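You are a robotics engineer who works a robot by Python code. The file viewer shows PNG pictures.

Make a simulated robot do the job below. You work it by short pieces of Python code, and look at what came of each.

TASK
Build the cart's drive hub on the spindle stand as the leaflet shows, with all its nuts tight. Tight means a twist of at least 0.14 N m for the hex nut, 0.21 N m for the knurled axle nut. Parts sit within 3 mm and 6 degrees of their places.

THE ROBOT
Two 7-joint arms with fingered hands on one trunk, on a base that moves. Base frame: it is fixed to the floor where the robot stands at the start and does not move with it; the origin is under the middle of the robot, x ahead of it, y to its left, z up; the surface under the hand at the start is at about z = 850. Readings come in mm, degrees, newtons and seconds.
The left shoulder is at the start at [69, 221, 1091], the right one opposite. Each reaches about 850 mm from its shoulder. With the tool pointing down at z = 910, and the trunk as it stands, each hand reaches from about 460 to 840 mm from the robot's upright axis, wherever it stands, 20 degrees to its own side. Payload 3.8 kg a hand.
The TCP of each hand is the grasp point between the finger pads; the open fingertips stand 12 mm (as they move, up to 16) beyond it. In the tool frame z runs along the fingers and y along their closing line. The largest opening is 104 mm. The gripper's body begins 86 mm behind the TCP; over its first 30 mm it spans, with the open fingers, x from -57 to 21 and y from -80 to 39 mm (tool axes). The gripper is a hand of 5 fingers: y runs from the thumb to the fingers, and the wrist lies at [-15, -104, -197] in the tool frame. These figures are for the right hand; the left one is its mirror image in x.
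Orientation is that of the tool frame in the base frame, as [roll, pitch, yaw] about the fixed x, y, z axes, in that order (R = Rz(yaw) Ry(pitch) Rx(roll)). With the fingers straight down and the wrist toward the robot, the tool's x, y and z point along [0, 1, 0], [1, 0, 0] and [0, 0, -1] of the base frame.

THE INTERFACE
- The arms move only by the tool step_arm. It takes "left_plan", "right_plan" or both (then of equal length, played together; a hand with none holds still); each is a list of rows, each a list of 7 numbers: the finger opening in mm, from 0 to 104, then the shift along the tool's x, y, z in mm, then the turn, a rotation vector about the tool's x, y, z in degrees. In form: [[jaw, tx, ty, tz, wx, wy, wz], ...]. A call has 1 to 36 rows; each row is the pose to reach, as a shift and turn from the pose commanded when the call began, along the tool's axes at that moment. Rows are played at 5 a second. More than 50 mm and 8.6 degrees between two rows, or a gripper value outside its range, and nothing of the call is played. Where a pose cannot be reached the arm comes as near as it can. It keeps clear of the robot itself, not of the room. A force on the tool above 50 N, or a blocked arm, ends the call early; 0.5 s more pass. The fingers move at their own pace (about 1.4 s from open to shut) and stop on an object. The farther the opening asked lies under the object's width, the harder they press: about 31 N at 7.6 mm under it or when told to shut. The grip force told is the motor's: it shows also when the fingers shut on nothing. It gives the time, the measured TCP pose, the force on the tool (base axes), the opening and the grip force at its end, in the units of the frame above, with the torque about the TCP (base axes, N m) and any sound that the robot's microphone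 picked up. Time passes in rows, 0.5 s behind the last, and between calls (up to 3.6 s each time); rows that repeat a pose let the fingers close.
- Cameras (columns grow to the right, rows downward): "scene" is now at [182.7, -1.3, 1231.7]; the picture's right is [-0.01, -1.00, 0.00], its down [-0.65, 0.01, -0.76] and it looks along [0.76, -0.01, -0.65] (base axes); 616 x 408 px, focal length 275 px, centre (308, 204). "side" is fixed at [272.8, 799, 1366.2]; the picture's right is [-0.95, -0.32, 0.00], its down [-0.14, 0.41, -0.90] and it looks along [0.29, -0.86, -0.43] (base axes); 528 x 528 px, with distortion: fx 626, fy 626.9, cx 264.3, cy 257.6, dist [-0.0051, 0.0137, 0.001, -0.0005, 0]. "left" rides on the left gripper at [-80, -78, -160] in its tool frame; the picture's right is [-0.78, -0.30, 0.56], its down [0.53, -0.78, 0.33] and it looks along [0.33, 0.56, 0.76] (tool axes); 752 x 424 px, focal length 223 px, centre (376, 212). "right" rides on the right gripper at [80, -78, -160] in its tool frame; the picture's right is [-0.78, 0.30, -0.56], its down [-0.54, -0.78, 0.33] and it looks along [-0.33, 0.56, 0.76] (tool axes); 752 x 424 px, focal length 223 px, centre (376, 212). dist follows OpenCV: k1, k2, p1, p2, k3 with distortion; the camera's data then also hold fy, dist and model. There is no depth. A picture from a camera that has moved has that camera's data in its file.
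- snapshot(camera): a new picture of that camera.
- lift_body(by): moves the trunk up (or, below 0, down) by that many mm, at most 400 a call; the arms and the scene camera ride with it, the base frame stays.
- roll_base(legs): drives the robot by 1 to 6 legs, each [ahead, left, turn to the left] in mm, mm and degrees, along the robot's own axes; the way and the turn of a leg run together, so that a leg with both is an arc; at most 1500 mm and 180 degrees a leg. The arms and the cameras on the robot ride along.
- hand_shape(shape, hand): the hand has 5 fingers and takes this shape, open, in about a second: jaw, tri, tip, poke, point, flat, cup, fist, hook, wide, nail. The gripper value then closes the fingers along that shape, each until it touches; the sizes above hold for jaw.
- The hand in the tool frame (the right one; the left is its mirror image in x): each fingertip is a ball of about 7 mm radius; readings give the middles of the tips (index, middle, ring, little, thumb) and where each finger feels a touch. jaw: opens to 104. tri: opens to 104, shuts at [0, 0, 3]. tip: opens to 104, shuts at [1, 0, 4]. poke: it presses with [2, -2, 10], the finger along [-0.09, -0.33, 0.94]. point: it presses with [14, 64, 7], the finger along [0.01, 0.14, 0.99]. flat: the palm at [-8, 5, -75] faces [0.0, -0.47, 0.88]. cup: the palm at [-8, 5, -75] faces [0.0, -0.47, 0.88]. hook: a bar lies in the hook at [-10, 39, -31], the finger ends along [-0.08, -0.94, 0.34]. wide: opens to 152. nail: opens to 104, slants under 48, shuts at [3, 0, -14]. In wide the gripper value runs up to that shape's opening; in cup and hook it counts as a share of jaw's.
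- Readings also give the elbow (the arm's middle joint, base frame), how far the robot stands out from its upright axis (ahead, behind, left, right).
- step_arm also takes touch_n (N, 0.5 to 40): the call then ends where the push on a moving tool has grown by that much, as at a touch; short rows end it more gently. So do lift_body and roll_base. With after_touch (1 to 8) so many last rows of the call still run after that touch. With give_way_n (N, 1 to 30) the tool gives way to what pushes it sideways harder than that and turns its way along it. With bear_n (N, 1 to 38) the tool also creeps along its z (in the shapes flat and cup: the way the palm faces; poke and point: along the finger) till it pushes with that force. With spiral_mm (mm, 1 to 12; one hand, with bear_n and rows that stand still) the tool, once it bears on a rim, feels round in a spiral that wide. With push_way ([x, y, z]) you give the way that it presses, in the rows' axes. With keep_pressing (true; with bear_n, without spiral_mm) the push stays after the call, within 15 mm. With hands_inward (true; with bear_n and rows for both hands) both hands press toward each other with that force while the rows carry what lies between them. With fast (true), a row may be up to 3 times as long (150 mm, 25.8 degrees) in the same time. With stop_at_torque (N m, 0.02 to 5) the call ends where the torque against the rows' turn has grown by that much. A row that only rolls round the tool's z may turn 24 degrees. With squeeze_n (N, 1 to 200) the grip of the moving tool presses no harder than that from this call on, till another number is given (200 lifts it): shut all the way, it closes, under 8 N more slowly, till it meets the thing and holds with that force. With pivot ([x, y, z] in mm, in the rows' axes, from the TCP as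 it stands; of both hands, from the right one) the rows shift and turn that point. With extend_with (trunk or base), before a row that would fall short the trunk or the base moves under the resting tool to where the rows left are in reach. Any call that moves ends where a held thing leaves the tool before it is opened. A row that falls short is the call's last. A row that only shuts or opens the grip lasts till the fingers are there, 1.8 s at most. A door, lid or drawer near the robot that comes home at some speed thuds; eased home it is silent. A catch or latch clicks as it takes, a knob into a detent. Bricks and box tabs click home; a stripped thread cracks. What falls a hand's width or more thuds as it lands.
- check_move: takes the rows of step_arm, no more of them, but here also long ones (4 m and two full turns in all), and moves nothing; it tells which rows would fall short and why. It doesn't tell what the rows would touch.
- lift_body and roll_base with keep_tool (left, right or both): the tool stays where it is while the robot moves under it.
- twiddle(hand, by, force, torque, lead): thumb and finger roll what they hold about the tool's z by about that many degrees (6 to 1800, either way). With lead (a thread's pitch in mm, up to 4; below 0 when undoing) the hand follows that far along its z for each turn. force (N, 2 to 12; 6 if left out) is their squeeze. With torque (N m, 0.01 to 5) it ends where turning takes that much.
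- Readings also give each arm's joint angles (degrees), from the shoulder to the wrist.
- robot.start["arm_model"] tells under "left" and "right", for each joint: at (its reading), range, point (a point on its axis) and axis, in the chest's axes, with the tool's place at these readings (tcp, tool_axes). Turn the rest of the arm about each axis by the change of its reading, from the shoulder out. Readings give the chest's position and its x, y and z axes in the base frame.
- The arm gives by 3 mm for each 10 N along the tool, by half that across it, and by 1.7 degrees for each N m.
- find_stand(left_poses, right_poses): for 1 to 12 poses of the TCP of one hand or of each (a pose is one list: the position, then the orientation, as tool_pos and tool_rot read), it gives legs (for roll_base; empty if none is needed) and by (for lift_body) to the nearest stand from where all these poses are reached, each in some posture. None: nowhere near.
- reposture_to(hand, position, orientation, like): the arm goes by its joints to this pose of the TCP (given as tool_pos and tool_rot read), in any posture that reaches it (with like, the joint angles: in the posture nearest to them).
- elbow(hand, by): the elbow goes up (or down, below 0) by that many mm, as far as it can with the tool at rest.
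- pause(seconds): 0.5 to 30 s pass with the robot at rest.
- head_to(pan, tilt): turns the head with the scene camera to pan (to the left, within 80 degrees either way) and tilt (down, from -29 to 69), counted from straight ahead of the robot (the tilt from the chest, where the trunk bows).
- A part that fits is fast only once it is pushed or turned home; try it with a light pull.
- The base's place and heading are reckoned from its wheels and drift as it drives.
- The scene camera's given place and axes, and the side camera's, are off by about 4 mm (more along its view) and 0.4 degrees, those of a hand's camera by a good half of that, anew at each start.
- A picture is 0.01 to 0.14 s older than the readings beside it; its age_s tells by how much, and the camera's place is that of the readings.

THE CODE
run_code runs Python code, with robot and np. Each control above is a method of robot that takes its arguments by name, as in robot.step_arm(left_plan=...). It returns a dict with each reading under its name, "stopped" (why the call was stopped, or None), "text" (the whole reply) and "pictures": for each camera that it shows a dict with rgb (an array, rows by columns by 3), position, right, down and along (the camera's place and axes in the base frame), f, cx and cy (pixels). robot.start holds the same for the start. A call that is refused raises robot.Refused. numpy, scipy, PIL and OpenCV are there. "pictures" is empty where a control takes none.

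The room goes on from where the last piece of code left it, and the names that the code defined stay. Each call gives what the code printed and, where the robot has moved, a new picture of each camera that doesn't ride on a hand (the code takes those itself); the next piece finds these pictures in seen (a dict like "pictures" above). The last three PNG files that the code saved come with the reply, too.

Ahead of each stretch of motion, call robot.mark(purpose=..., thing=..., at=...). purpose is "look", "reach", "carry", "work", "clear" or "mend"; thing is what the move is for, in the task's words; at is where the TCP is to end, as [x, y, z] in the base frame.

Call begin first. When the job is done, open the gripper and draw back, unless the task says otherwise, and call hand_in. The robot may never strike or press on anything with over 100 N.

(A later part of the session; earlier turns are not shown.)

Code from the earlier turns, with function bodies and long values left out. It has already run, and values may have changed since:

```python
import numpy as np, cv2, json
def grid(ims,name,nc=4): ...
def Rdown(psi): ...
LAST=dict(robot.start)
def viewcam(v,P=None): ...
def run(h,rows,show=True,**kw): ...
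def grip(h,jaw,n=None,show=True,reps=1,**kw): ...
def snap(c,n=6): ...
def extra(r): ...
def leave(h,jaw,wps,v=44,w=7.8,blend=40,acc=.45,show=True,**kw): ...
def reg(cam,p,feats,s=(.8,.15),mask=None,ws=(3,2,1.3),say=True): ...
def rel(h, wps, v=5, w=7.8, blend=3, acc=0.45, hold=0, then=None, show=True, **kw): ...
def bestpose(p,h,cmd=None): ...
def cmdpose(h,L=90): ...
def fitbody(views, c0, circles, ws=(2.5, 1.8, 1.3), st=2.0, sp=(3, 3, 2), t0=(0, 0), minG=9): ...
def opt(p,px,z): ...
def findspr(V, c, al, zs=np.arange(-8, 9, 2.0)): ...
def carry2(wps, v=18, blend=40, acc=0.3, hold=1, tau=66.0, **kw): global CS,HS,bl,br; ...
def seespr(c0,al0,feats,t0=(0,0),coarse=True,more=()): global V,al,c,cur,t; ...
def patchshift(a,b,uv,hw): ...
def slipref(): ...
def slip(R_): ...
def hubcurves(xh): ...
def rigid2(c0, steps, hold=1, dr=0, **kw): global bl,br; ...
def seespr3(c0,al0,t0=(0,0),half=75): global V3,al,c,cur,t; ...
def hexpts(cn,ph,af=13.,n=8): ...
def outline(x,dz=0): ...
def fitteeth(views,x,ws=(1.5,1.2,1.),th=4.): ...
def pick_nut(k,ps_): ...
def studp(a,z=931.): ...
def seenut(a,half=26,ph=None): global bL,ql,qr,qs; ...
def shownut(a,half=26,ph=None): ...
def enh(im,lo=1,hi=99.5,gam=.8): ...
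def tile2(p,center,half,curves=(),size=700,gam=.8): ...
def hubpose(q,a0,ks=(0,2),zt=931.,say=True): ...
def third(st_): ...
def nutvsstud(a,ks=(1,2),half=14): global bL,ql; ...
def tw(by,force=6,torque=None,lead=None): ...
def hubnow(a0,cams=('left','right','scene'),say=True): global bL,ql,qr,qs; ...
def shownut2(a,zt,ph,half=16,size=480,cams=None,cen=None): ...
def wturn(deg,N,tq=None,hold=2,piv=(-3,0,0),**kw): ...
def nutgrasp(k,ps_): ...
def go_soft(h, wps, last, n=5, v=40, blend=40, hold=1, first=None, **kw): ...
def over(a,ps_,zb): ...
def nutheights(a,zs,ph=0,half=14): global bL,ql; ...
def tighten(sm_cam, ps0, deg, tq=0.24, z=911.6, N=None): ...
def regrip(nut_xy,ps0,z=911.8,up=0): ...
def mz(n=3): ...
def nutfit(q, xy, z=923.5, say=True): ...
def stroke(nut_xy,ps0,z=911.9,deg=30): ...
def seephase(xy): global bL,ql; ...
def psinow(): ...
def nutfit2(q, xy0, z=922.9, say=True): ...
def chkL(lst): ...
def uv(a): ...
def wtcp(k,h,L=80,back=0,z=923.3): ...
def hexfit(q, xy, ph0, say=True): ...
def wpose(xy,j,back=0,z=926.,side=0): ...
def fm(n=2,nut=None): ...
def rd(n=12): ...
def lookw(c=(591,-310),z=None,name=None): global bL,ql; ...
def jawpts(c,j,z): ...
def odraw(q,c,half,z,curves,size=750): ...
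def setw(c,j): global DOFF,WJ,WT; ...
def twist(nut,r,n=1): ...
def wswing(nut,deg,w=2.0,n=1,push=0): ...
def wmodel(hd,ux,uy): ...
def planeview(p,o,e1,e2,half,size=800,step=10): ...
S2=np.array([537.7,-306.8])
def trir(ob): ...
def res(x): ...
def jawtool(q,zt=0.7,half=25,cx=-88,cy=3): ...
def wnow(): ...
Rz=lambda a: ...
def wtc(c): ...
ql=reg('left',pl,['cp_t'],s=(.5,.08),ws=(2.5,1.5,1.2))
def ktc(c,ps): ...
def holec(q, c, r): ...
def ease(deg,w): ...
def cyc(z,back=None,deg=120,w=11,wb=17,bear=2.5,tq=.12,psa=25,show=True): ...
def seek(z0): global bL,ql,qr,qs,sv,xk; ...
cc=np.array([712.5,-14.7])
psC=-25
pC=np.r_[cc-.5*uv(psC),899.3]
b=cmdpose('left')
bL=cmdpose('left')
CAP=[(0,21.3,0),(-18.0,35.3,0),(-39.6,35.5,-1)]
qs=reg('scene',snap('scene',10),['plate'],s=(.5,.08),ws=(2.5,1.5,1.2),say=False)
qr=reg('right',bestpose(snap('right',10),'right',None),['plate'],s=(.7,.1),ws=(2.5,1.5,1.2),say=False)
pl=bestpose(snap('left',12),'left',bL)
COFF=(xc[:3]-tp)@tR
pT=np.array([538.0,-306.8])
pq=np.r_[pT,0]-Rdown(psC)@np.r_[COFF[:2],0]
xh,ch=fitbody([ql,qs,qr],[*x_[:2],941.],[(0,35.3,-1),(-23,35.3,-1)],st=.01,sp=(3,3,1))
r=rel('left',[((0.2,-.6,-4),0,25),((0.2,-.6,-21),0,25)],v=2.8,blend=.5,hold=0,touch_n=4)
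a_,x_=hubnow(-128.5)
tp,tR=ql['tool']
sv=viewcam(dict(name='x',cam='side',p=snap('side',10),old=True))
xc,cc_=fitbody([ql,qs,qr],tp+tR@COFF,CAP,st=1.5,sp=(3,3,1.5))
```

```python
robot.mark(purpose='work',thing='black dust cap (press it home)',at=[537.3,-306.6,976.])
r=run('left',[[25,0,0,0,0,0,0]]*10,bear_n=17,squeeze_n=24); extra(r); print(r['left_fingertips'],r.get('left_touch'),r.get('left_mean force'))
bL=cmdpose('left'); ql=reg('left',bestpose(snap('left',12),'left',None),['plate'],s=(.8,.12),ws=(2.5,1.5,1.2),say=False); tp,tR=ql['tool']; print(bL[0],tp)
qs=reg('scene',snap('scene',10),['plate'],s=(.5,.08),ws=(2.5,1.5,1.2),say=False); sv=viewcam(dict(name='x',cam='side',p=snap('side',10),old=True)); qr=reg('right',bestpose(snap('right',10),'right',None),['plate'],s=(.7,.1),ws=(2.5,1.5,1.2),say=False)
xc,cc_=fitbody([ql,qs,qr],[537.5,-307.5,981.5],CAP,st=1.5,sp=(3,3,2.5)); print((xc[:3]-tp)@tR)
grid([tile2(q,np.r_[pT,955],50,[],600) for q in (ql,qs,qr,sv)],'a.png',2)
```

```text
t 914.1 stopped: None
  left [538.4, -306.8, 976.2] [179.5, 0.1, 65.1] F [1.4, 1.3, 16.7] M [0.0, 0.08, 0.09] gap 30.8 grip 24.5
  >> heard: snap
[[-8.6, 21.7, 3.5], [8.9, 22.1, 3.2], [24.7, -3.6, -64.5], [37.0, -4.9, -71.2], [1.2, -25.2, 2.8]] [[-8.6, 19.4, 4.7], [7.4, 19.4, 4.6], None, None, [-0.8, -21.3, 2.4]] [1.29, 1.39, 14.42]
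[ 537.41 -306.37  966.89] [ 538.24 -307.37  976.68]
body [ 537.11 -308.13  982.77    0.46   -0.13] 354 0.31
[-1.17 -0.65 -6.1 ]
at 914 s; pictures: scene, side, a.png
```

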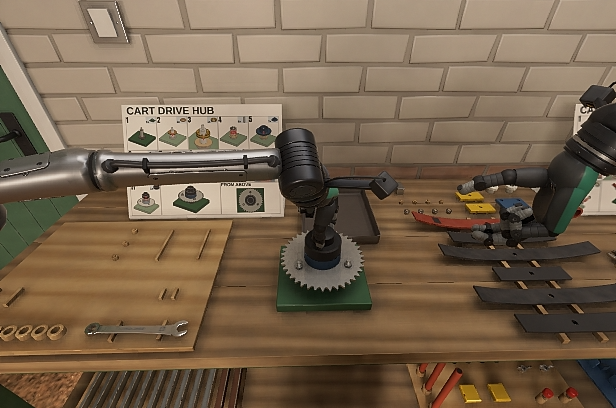

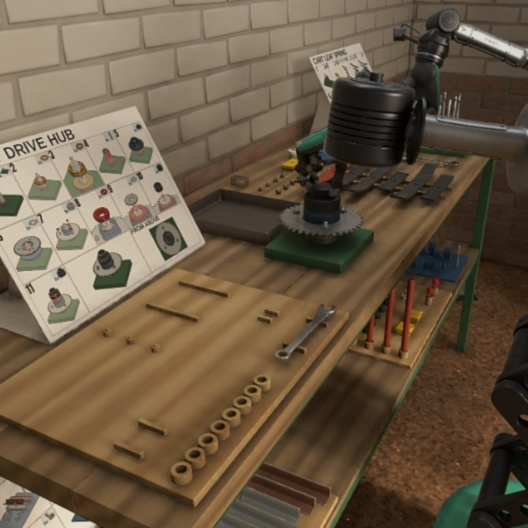

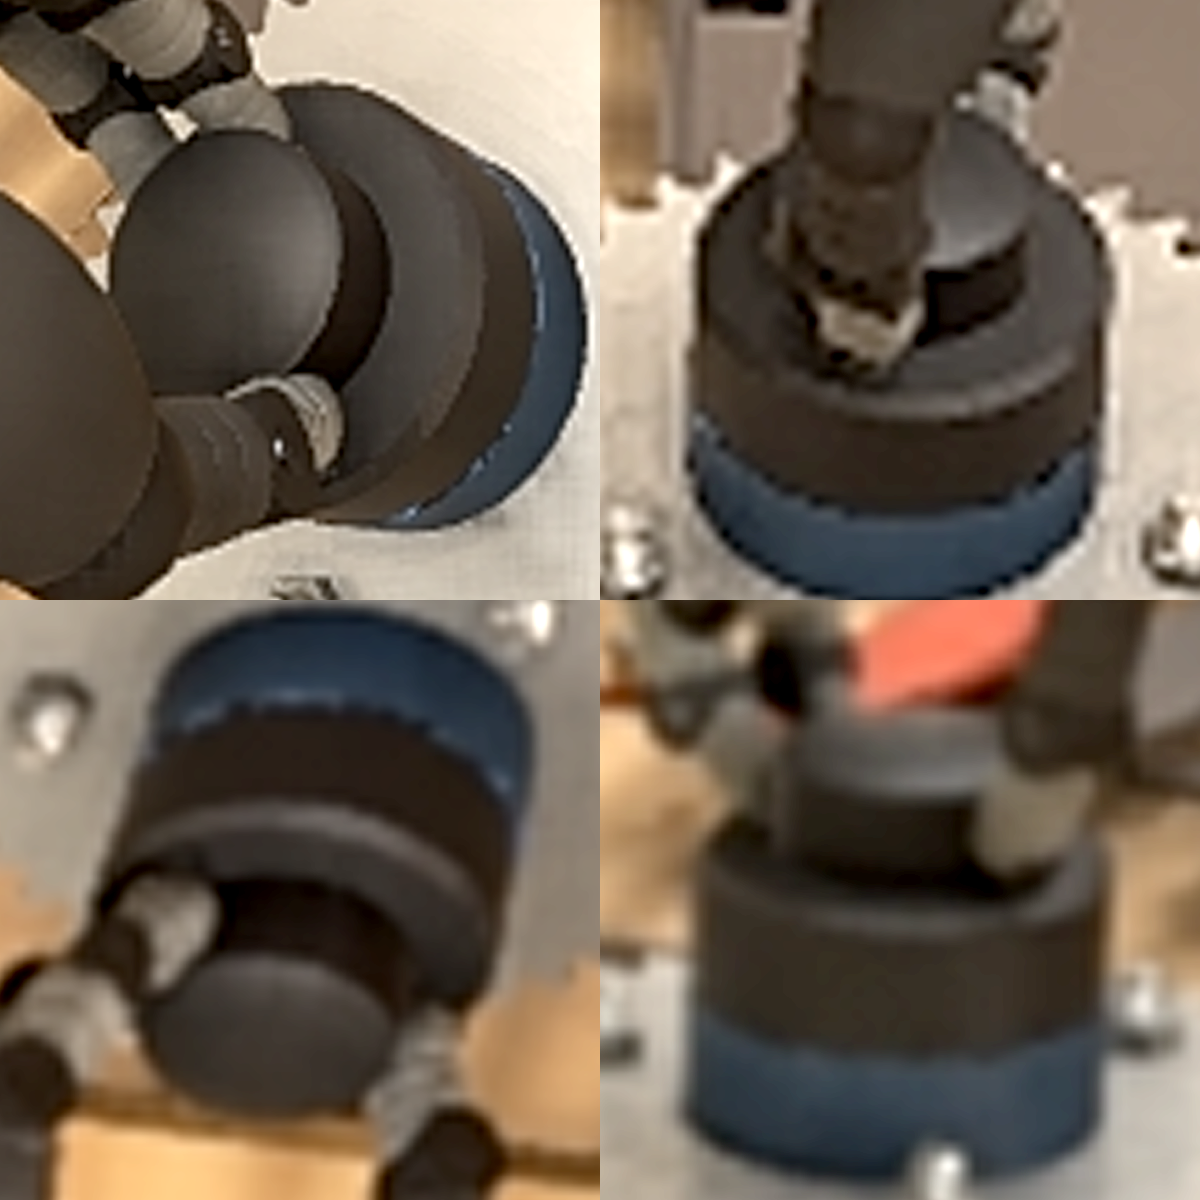

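```python
robot.mark(purpose='work',thing='black dust cap (light pull to check it holds)',at=[537.4,-306.5,978.])
r=rel('left',[((0,0,12.2),0,25)],v=3.5,blend=.5,hold=3); print(r.get('left_mean force'),r['left_fingertips'])
ql=reg('left',bestpose(snap('left',12),'left',None),['plate'],s=(.8,.12),ws=(2.5,1.5,1.2),say=False); tp,tR=ql['tool']; print(cmdpose('left')[0],tp)
qs=reg('scene',snap('scene',10),['plate'],s=(.5,.08),ws=(2.5,1.5,1.2),say=False); qr=reg('right',bestpose(snap('right',10),'right',None),['plate'],s=(.7,.1),ws=(2.5,1.5,1.2),say=False)
xc,cc_=fitbody([ql,qs,qr],[537.5,-307.5,982.5],CAP,st=1.5,sp=(3,3,2.5))
```

```text
t 916.0 stopped: None
  left [537.0, -306.0, 979.0] [180.0, -0.1, 65.0] F [1.6, 2.3, -1.8] M [0.01, -0.04, 0.01] gap 29.7 grip 19.5
[1.73, 2.17, -2.65] [[-8.6, 21.7, 3.5], [9.0, 23.1, 3.7], [24.7, -3.6, -64.5], [37.0, -4.9, -71.2], [0.2, -26.1, 2.7]]
[ 537.2  -306.57  979.14] [ 537.88 -307.09  979.05]
body [ 537.29 -307.8   982.79    0.7    -0.17] 347 0.31
at 916 s; pictures: scene, side
```

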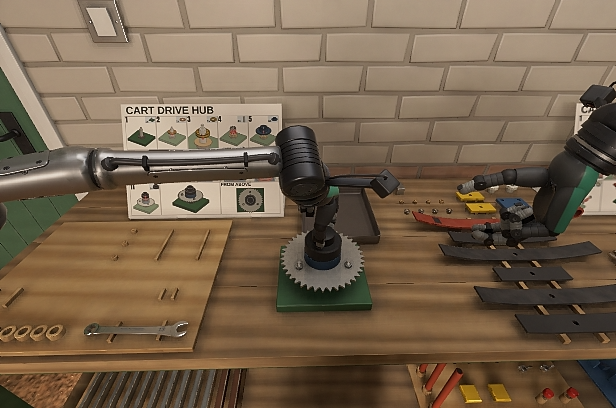

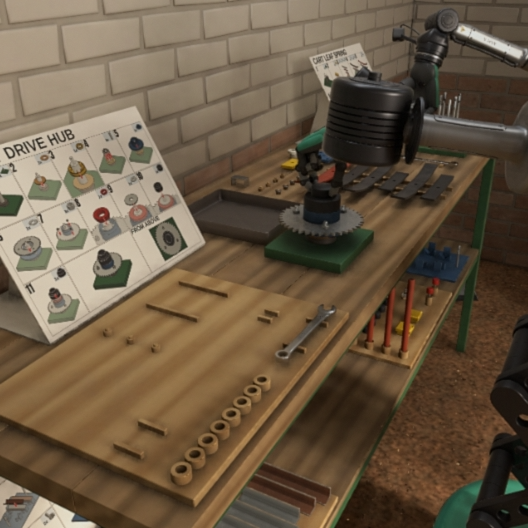

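```python
robot.mark(purpose='clear',thing='finished drive hub',at=[500.,-70.,1050.])
b=cmdpose('left')
r=leave('left',66,[(b[0]+[0,0,45],psC,70),((500,-70,1050),-20,80)],v=40,blend=30)
a_,x_=hubnow(-128.5); print(a_)
sv=viewcam(dict(name='x',cam='side',p=snap('side',12),old=True))
xc,cc_=fitbody([ql,qs,qr],[537.5,-307.5,982.],CAP,st=1.5,sp=(3,3,2.5))
grid([tile2(q,np.r_[S2,925],105,[],750) for q in (ql,qs,qr,sv)],'a.png',2)
lf=np.array([815,-40,905.])
grid([tile2(ql,lf,130,[],750),tile2(qs,np.array([835,-45,965.]),230,[],750),tile2(qs,np.array([475,30,870.]),110,[],750),tile2(sv,np.array([475,30,870.]),110,[],750)],'b.png',2)
```

```text
t 919.7 stopped: None
  left [498.9, -69.9, 1052.0] [179.9, -0.1, 69.8] F [0.7, -0.8, 0.5] M [-0.02, 0.01, 0.0] gap 78.0 grip 0.0
teeth [ 538.39 -305.87  918.37   -0.05    0.13 -155.96] 1257 0.25
-128.2554107284779
body [ 537.69 -305.9   981.37    0.69    0.47] 361 0.3
at 920 s; pictures: scene, side, a.png, b.png
```

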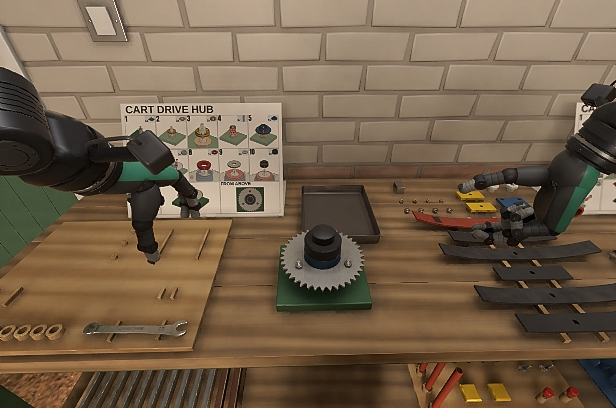

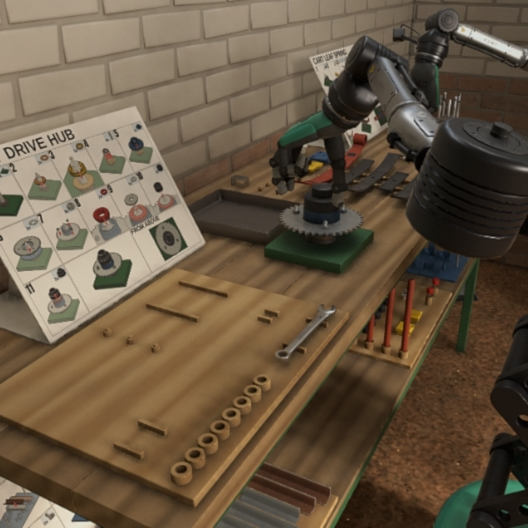

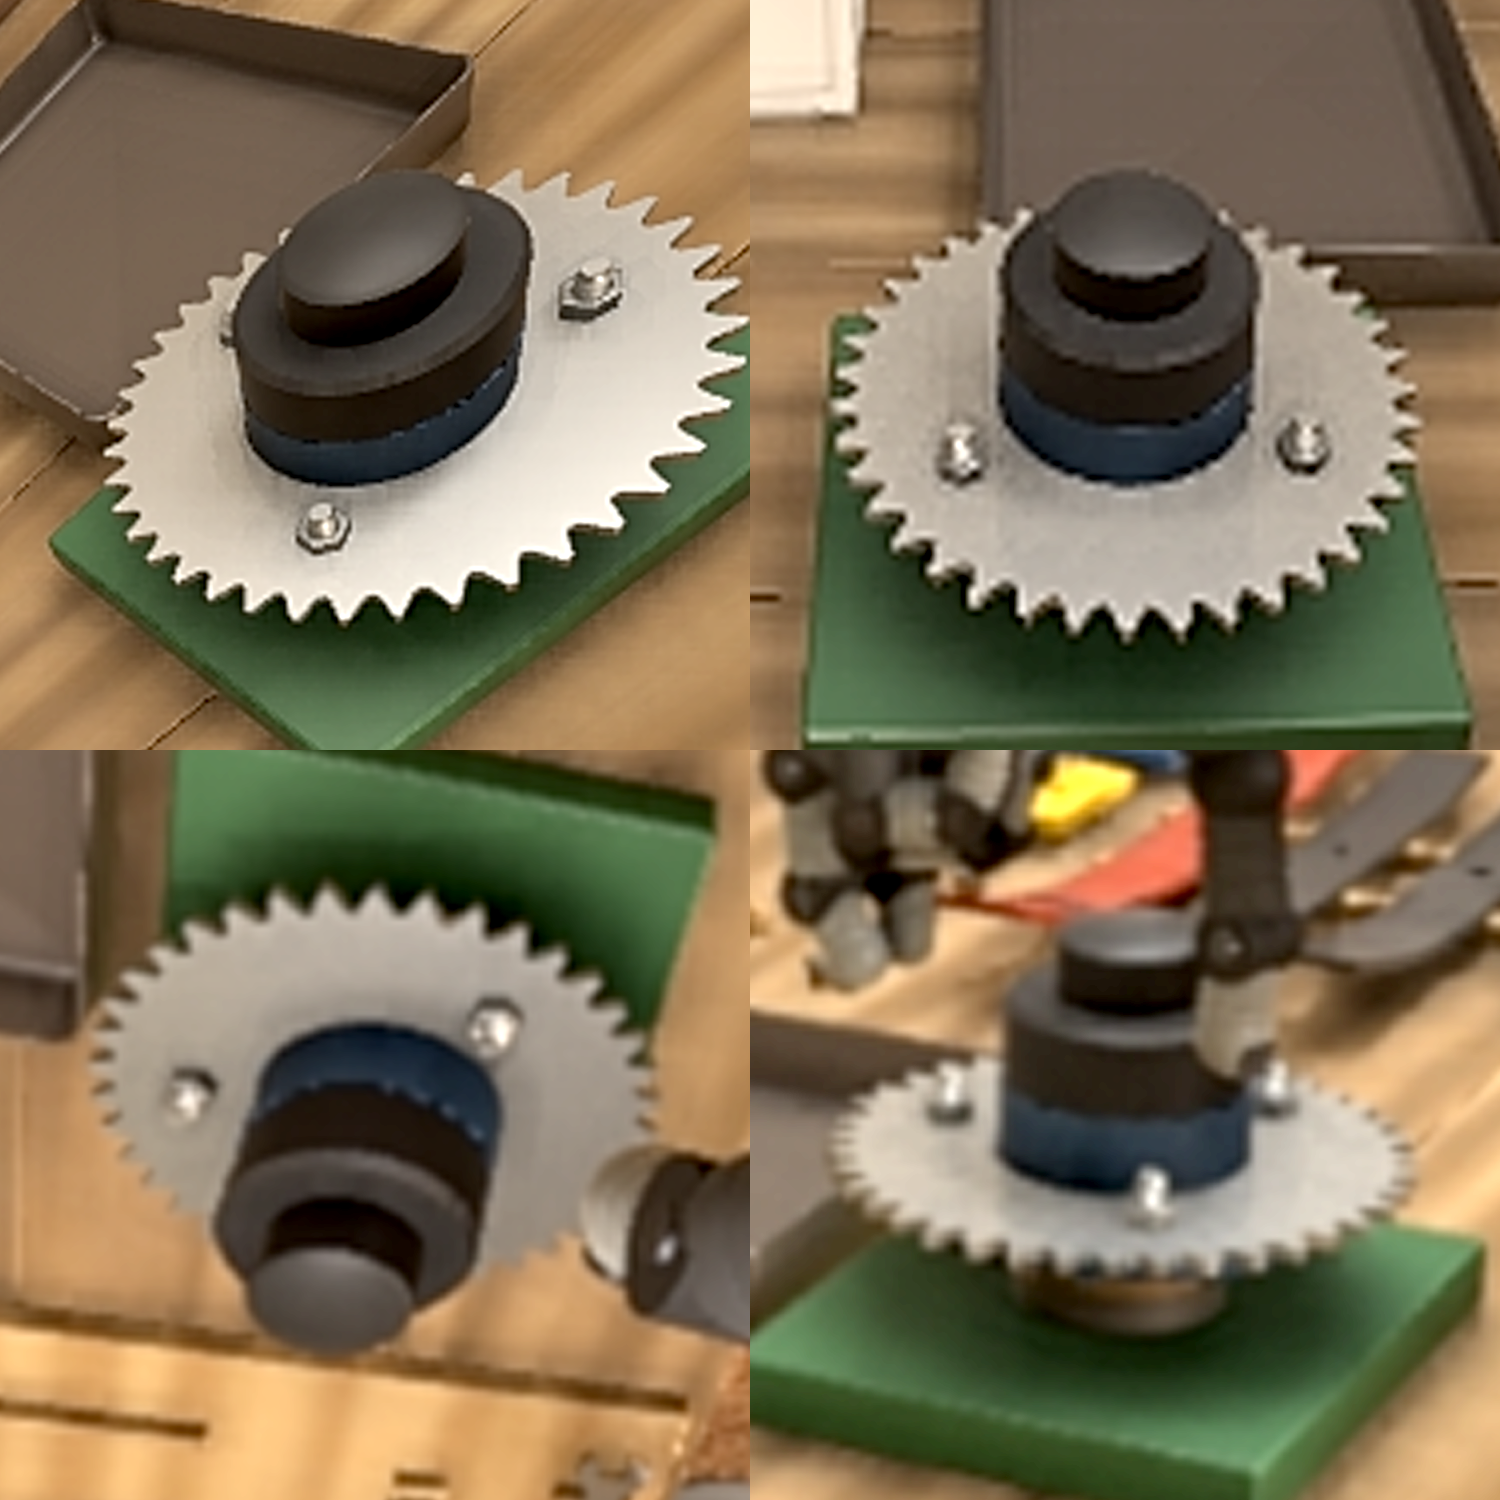

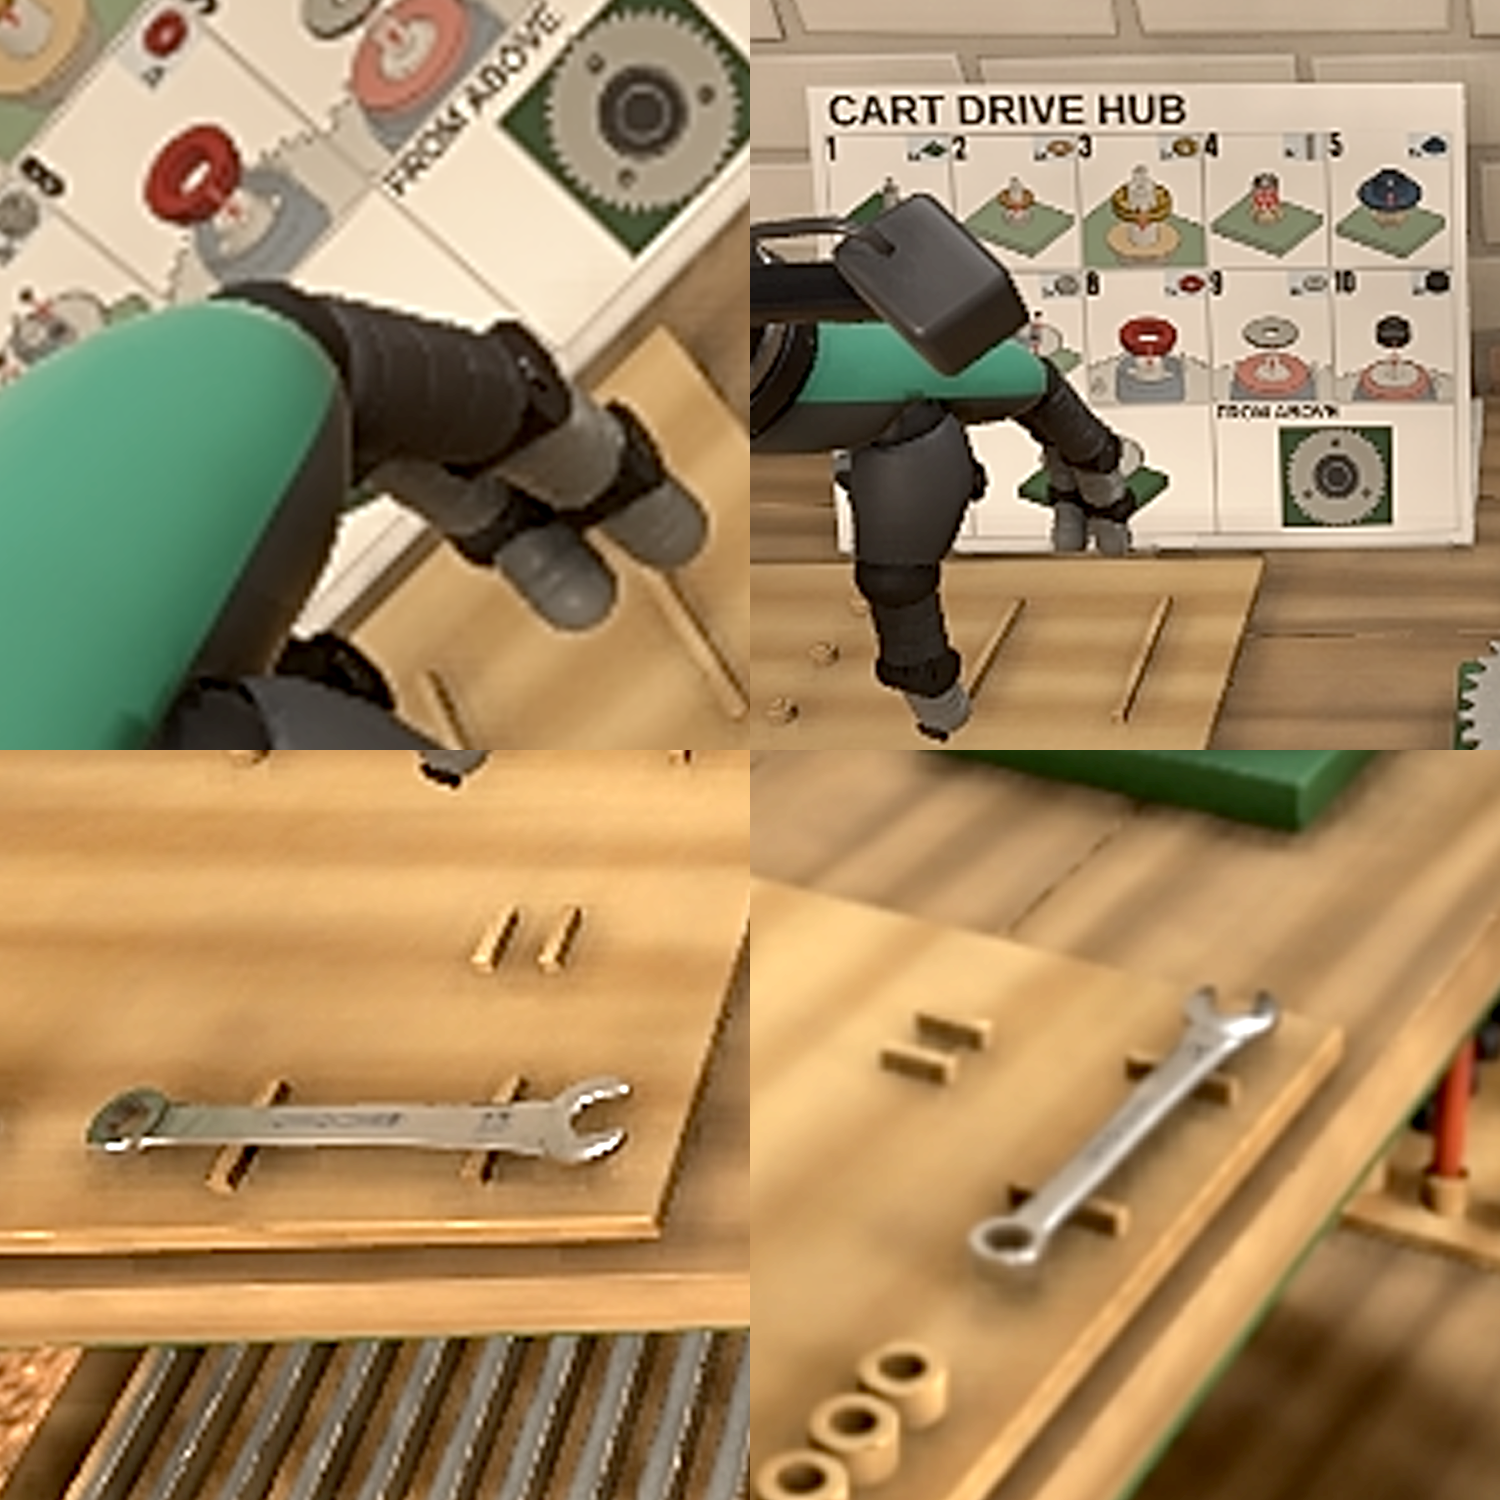

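```python
ims=[]
for k,th,exp in ((3,231.7,2.),(1,111.7,44.)):
    x=hexfit(ql,x_[:2]+54.3*uv(th),exp); print('nut',k,'expected phase',exp,'found',round(x[2],1))
    ims.append(odraw(ql,x[:2],14,922.9,[hexpts(np.r_[x[:2],922.9],exp,n=3)],500))
grid(ims,'a.png',2)
print(LAST['left_tool_pos'],LAST['left_finger_gap'],LAST['right_tool_pos'],LAST['right_finger_gap'])
```

```text
[ 758.9   505.03 -349.12    5.38] [4. 3. 5. 6. 7. 4. 6. 8.]
nut 3 expected phase 2.0 found 5.4
[ 783.49  518.48 -256.61   48.12] [49. 50. 48. 47. 46. 45. 51. 49.]
nut 1 expected phase 44.0 found 48.1
[498.9, -69.9, 1052.0] 78.0 [448.7, -520.8, 1066.1] 65.0
at 920 s; pictures: a.png
```

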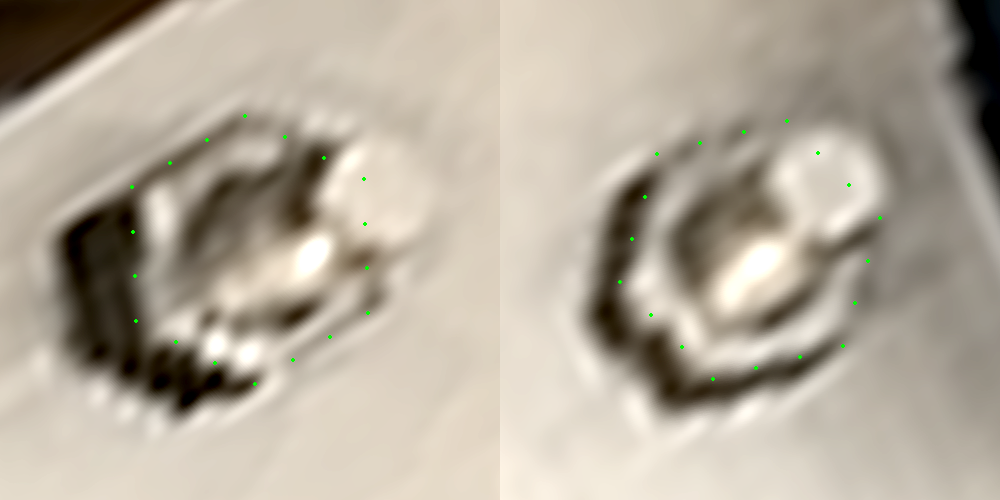

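Request:
hand_in()

```text
Handed in.
```

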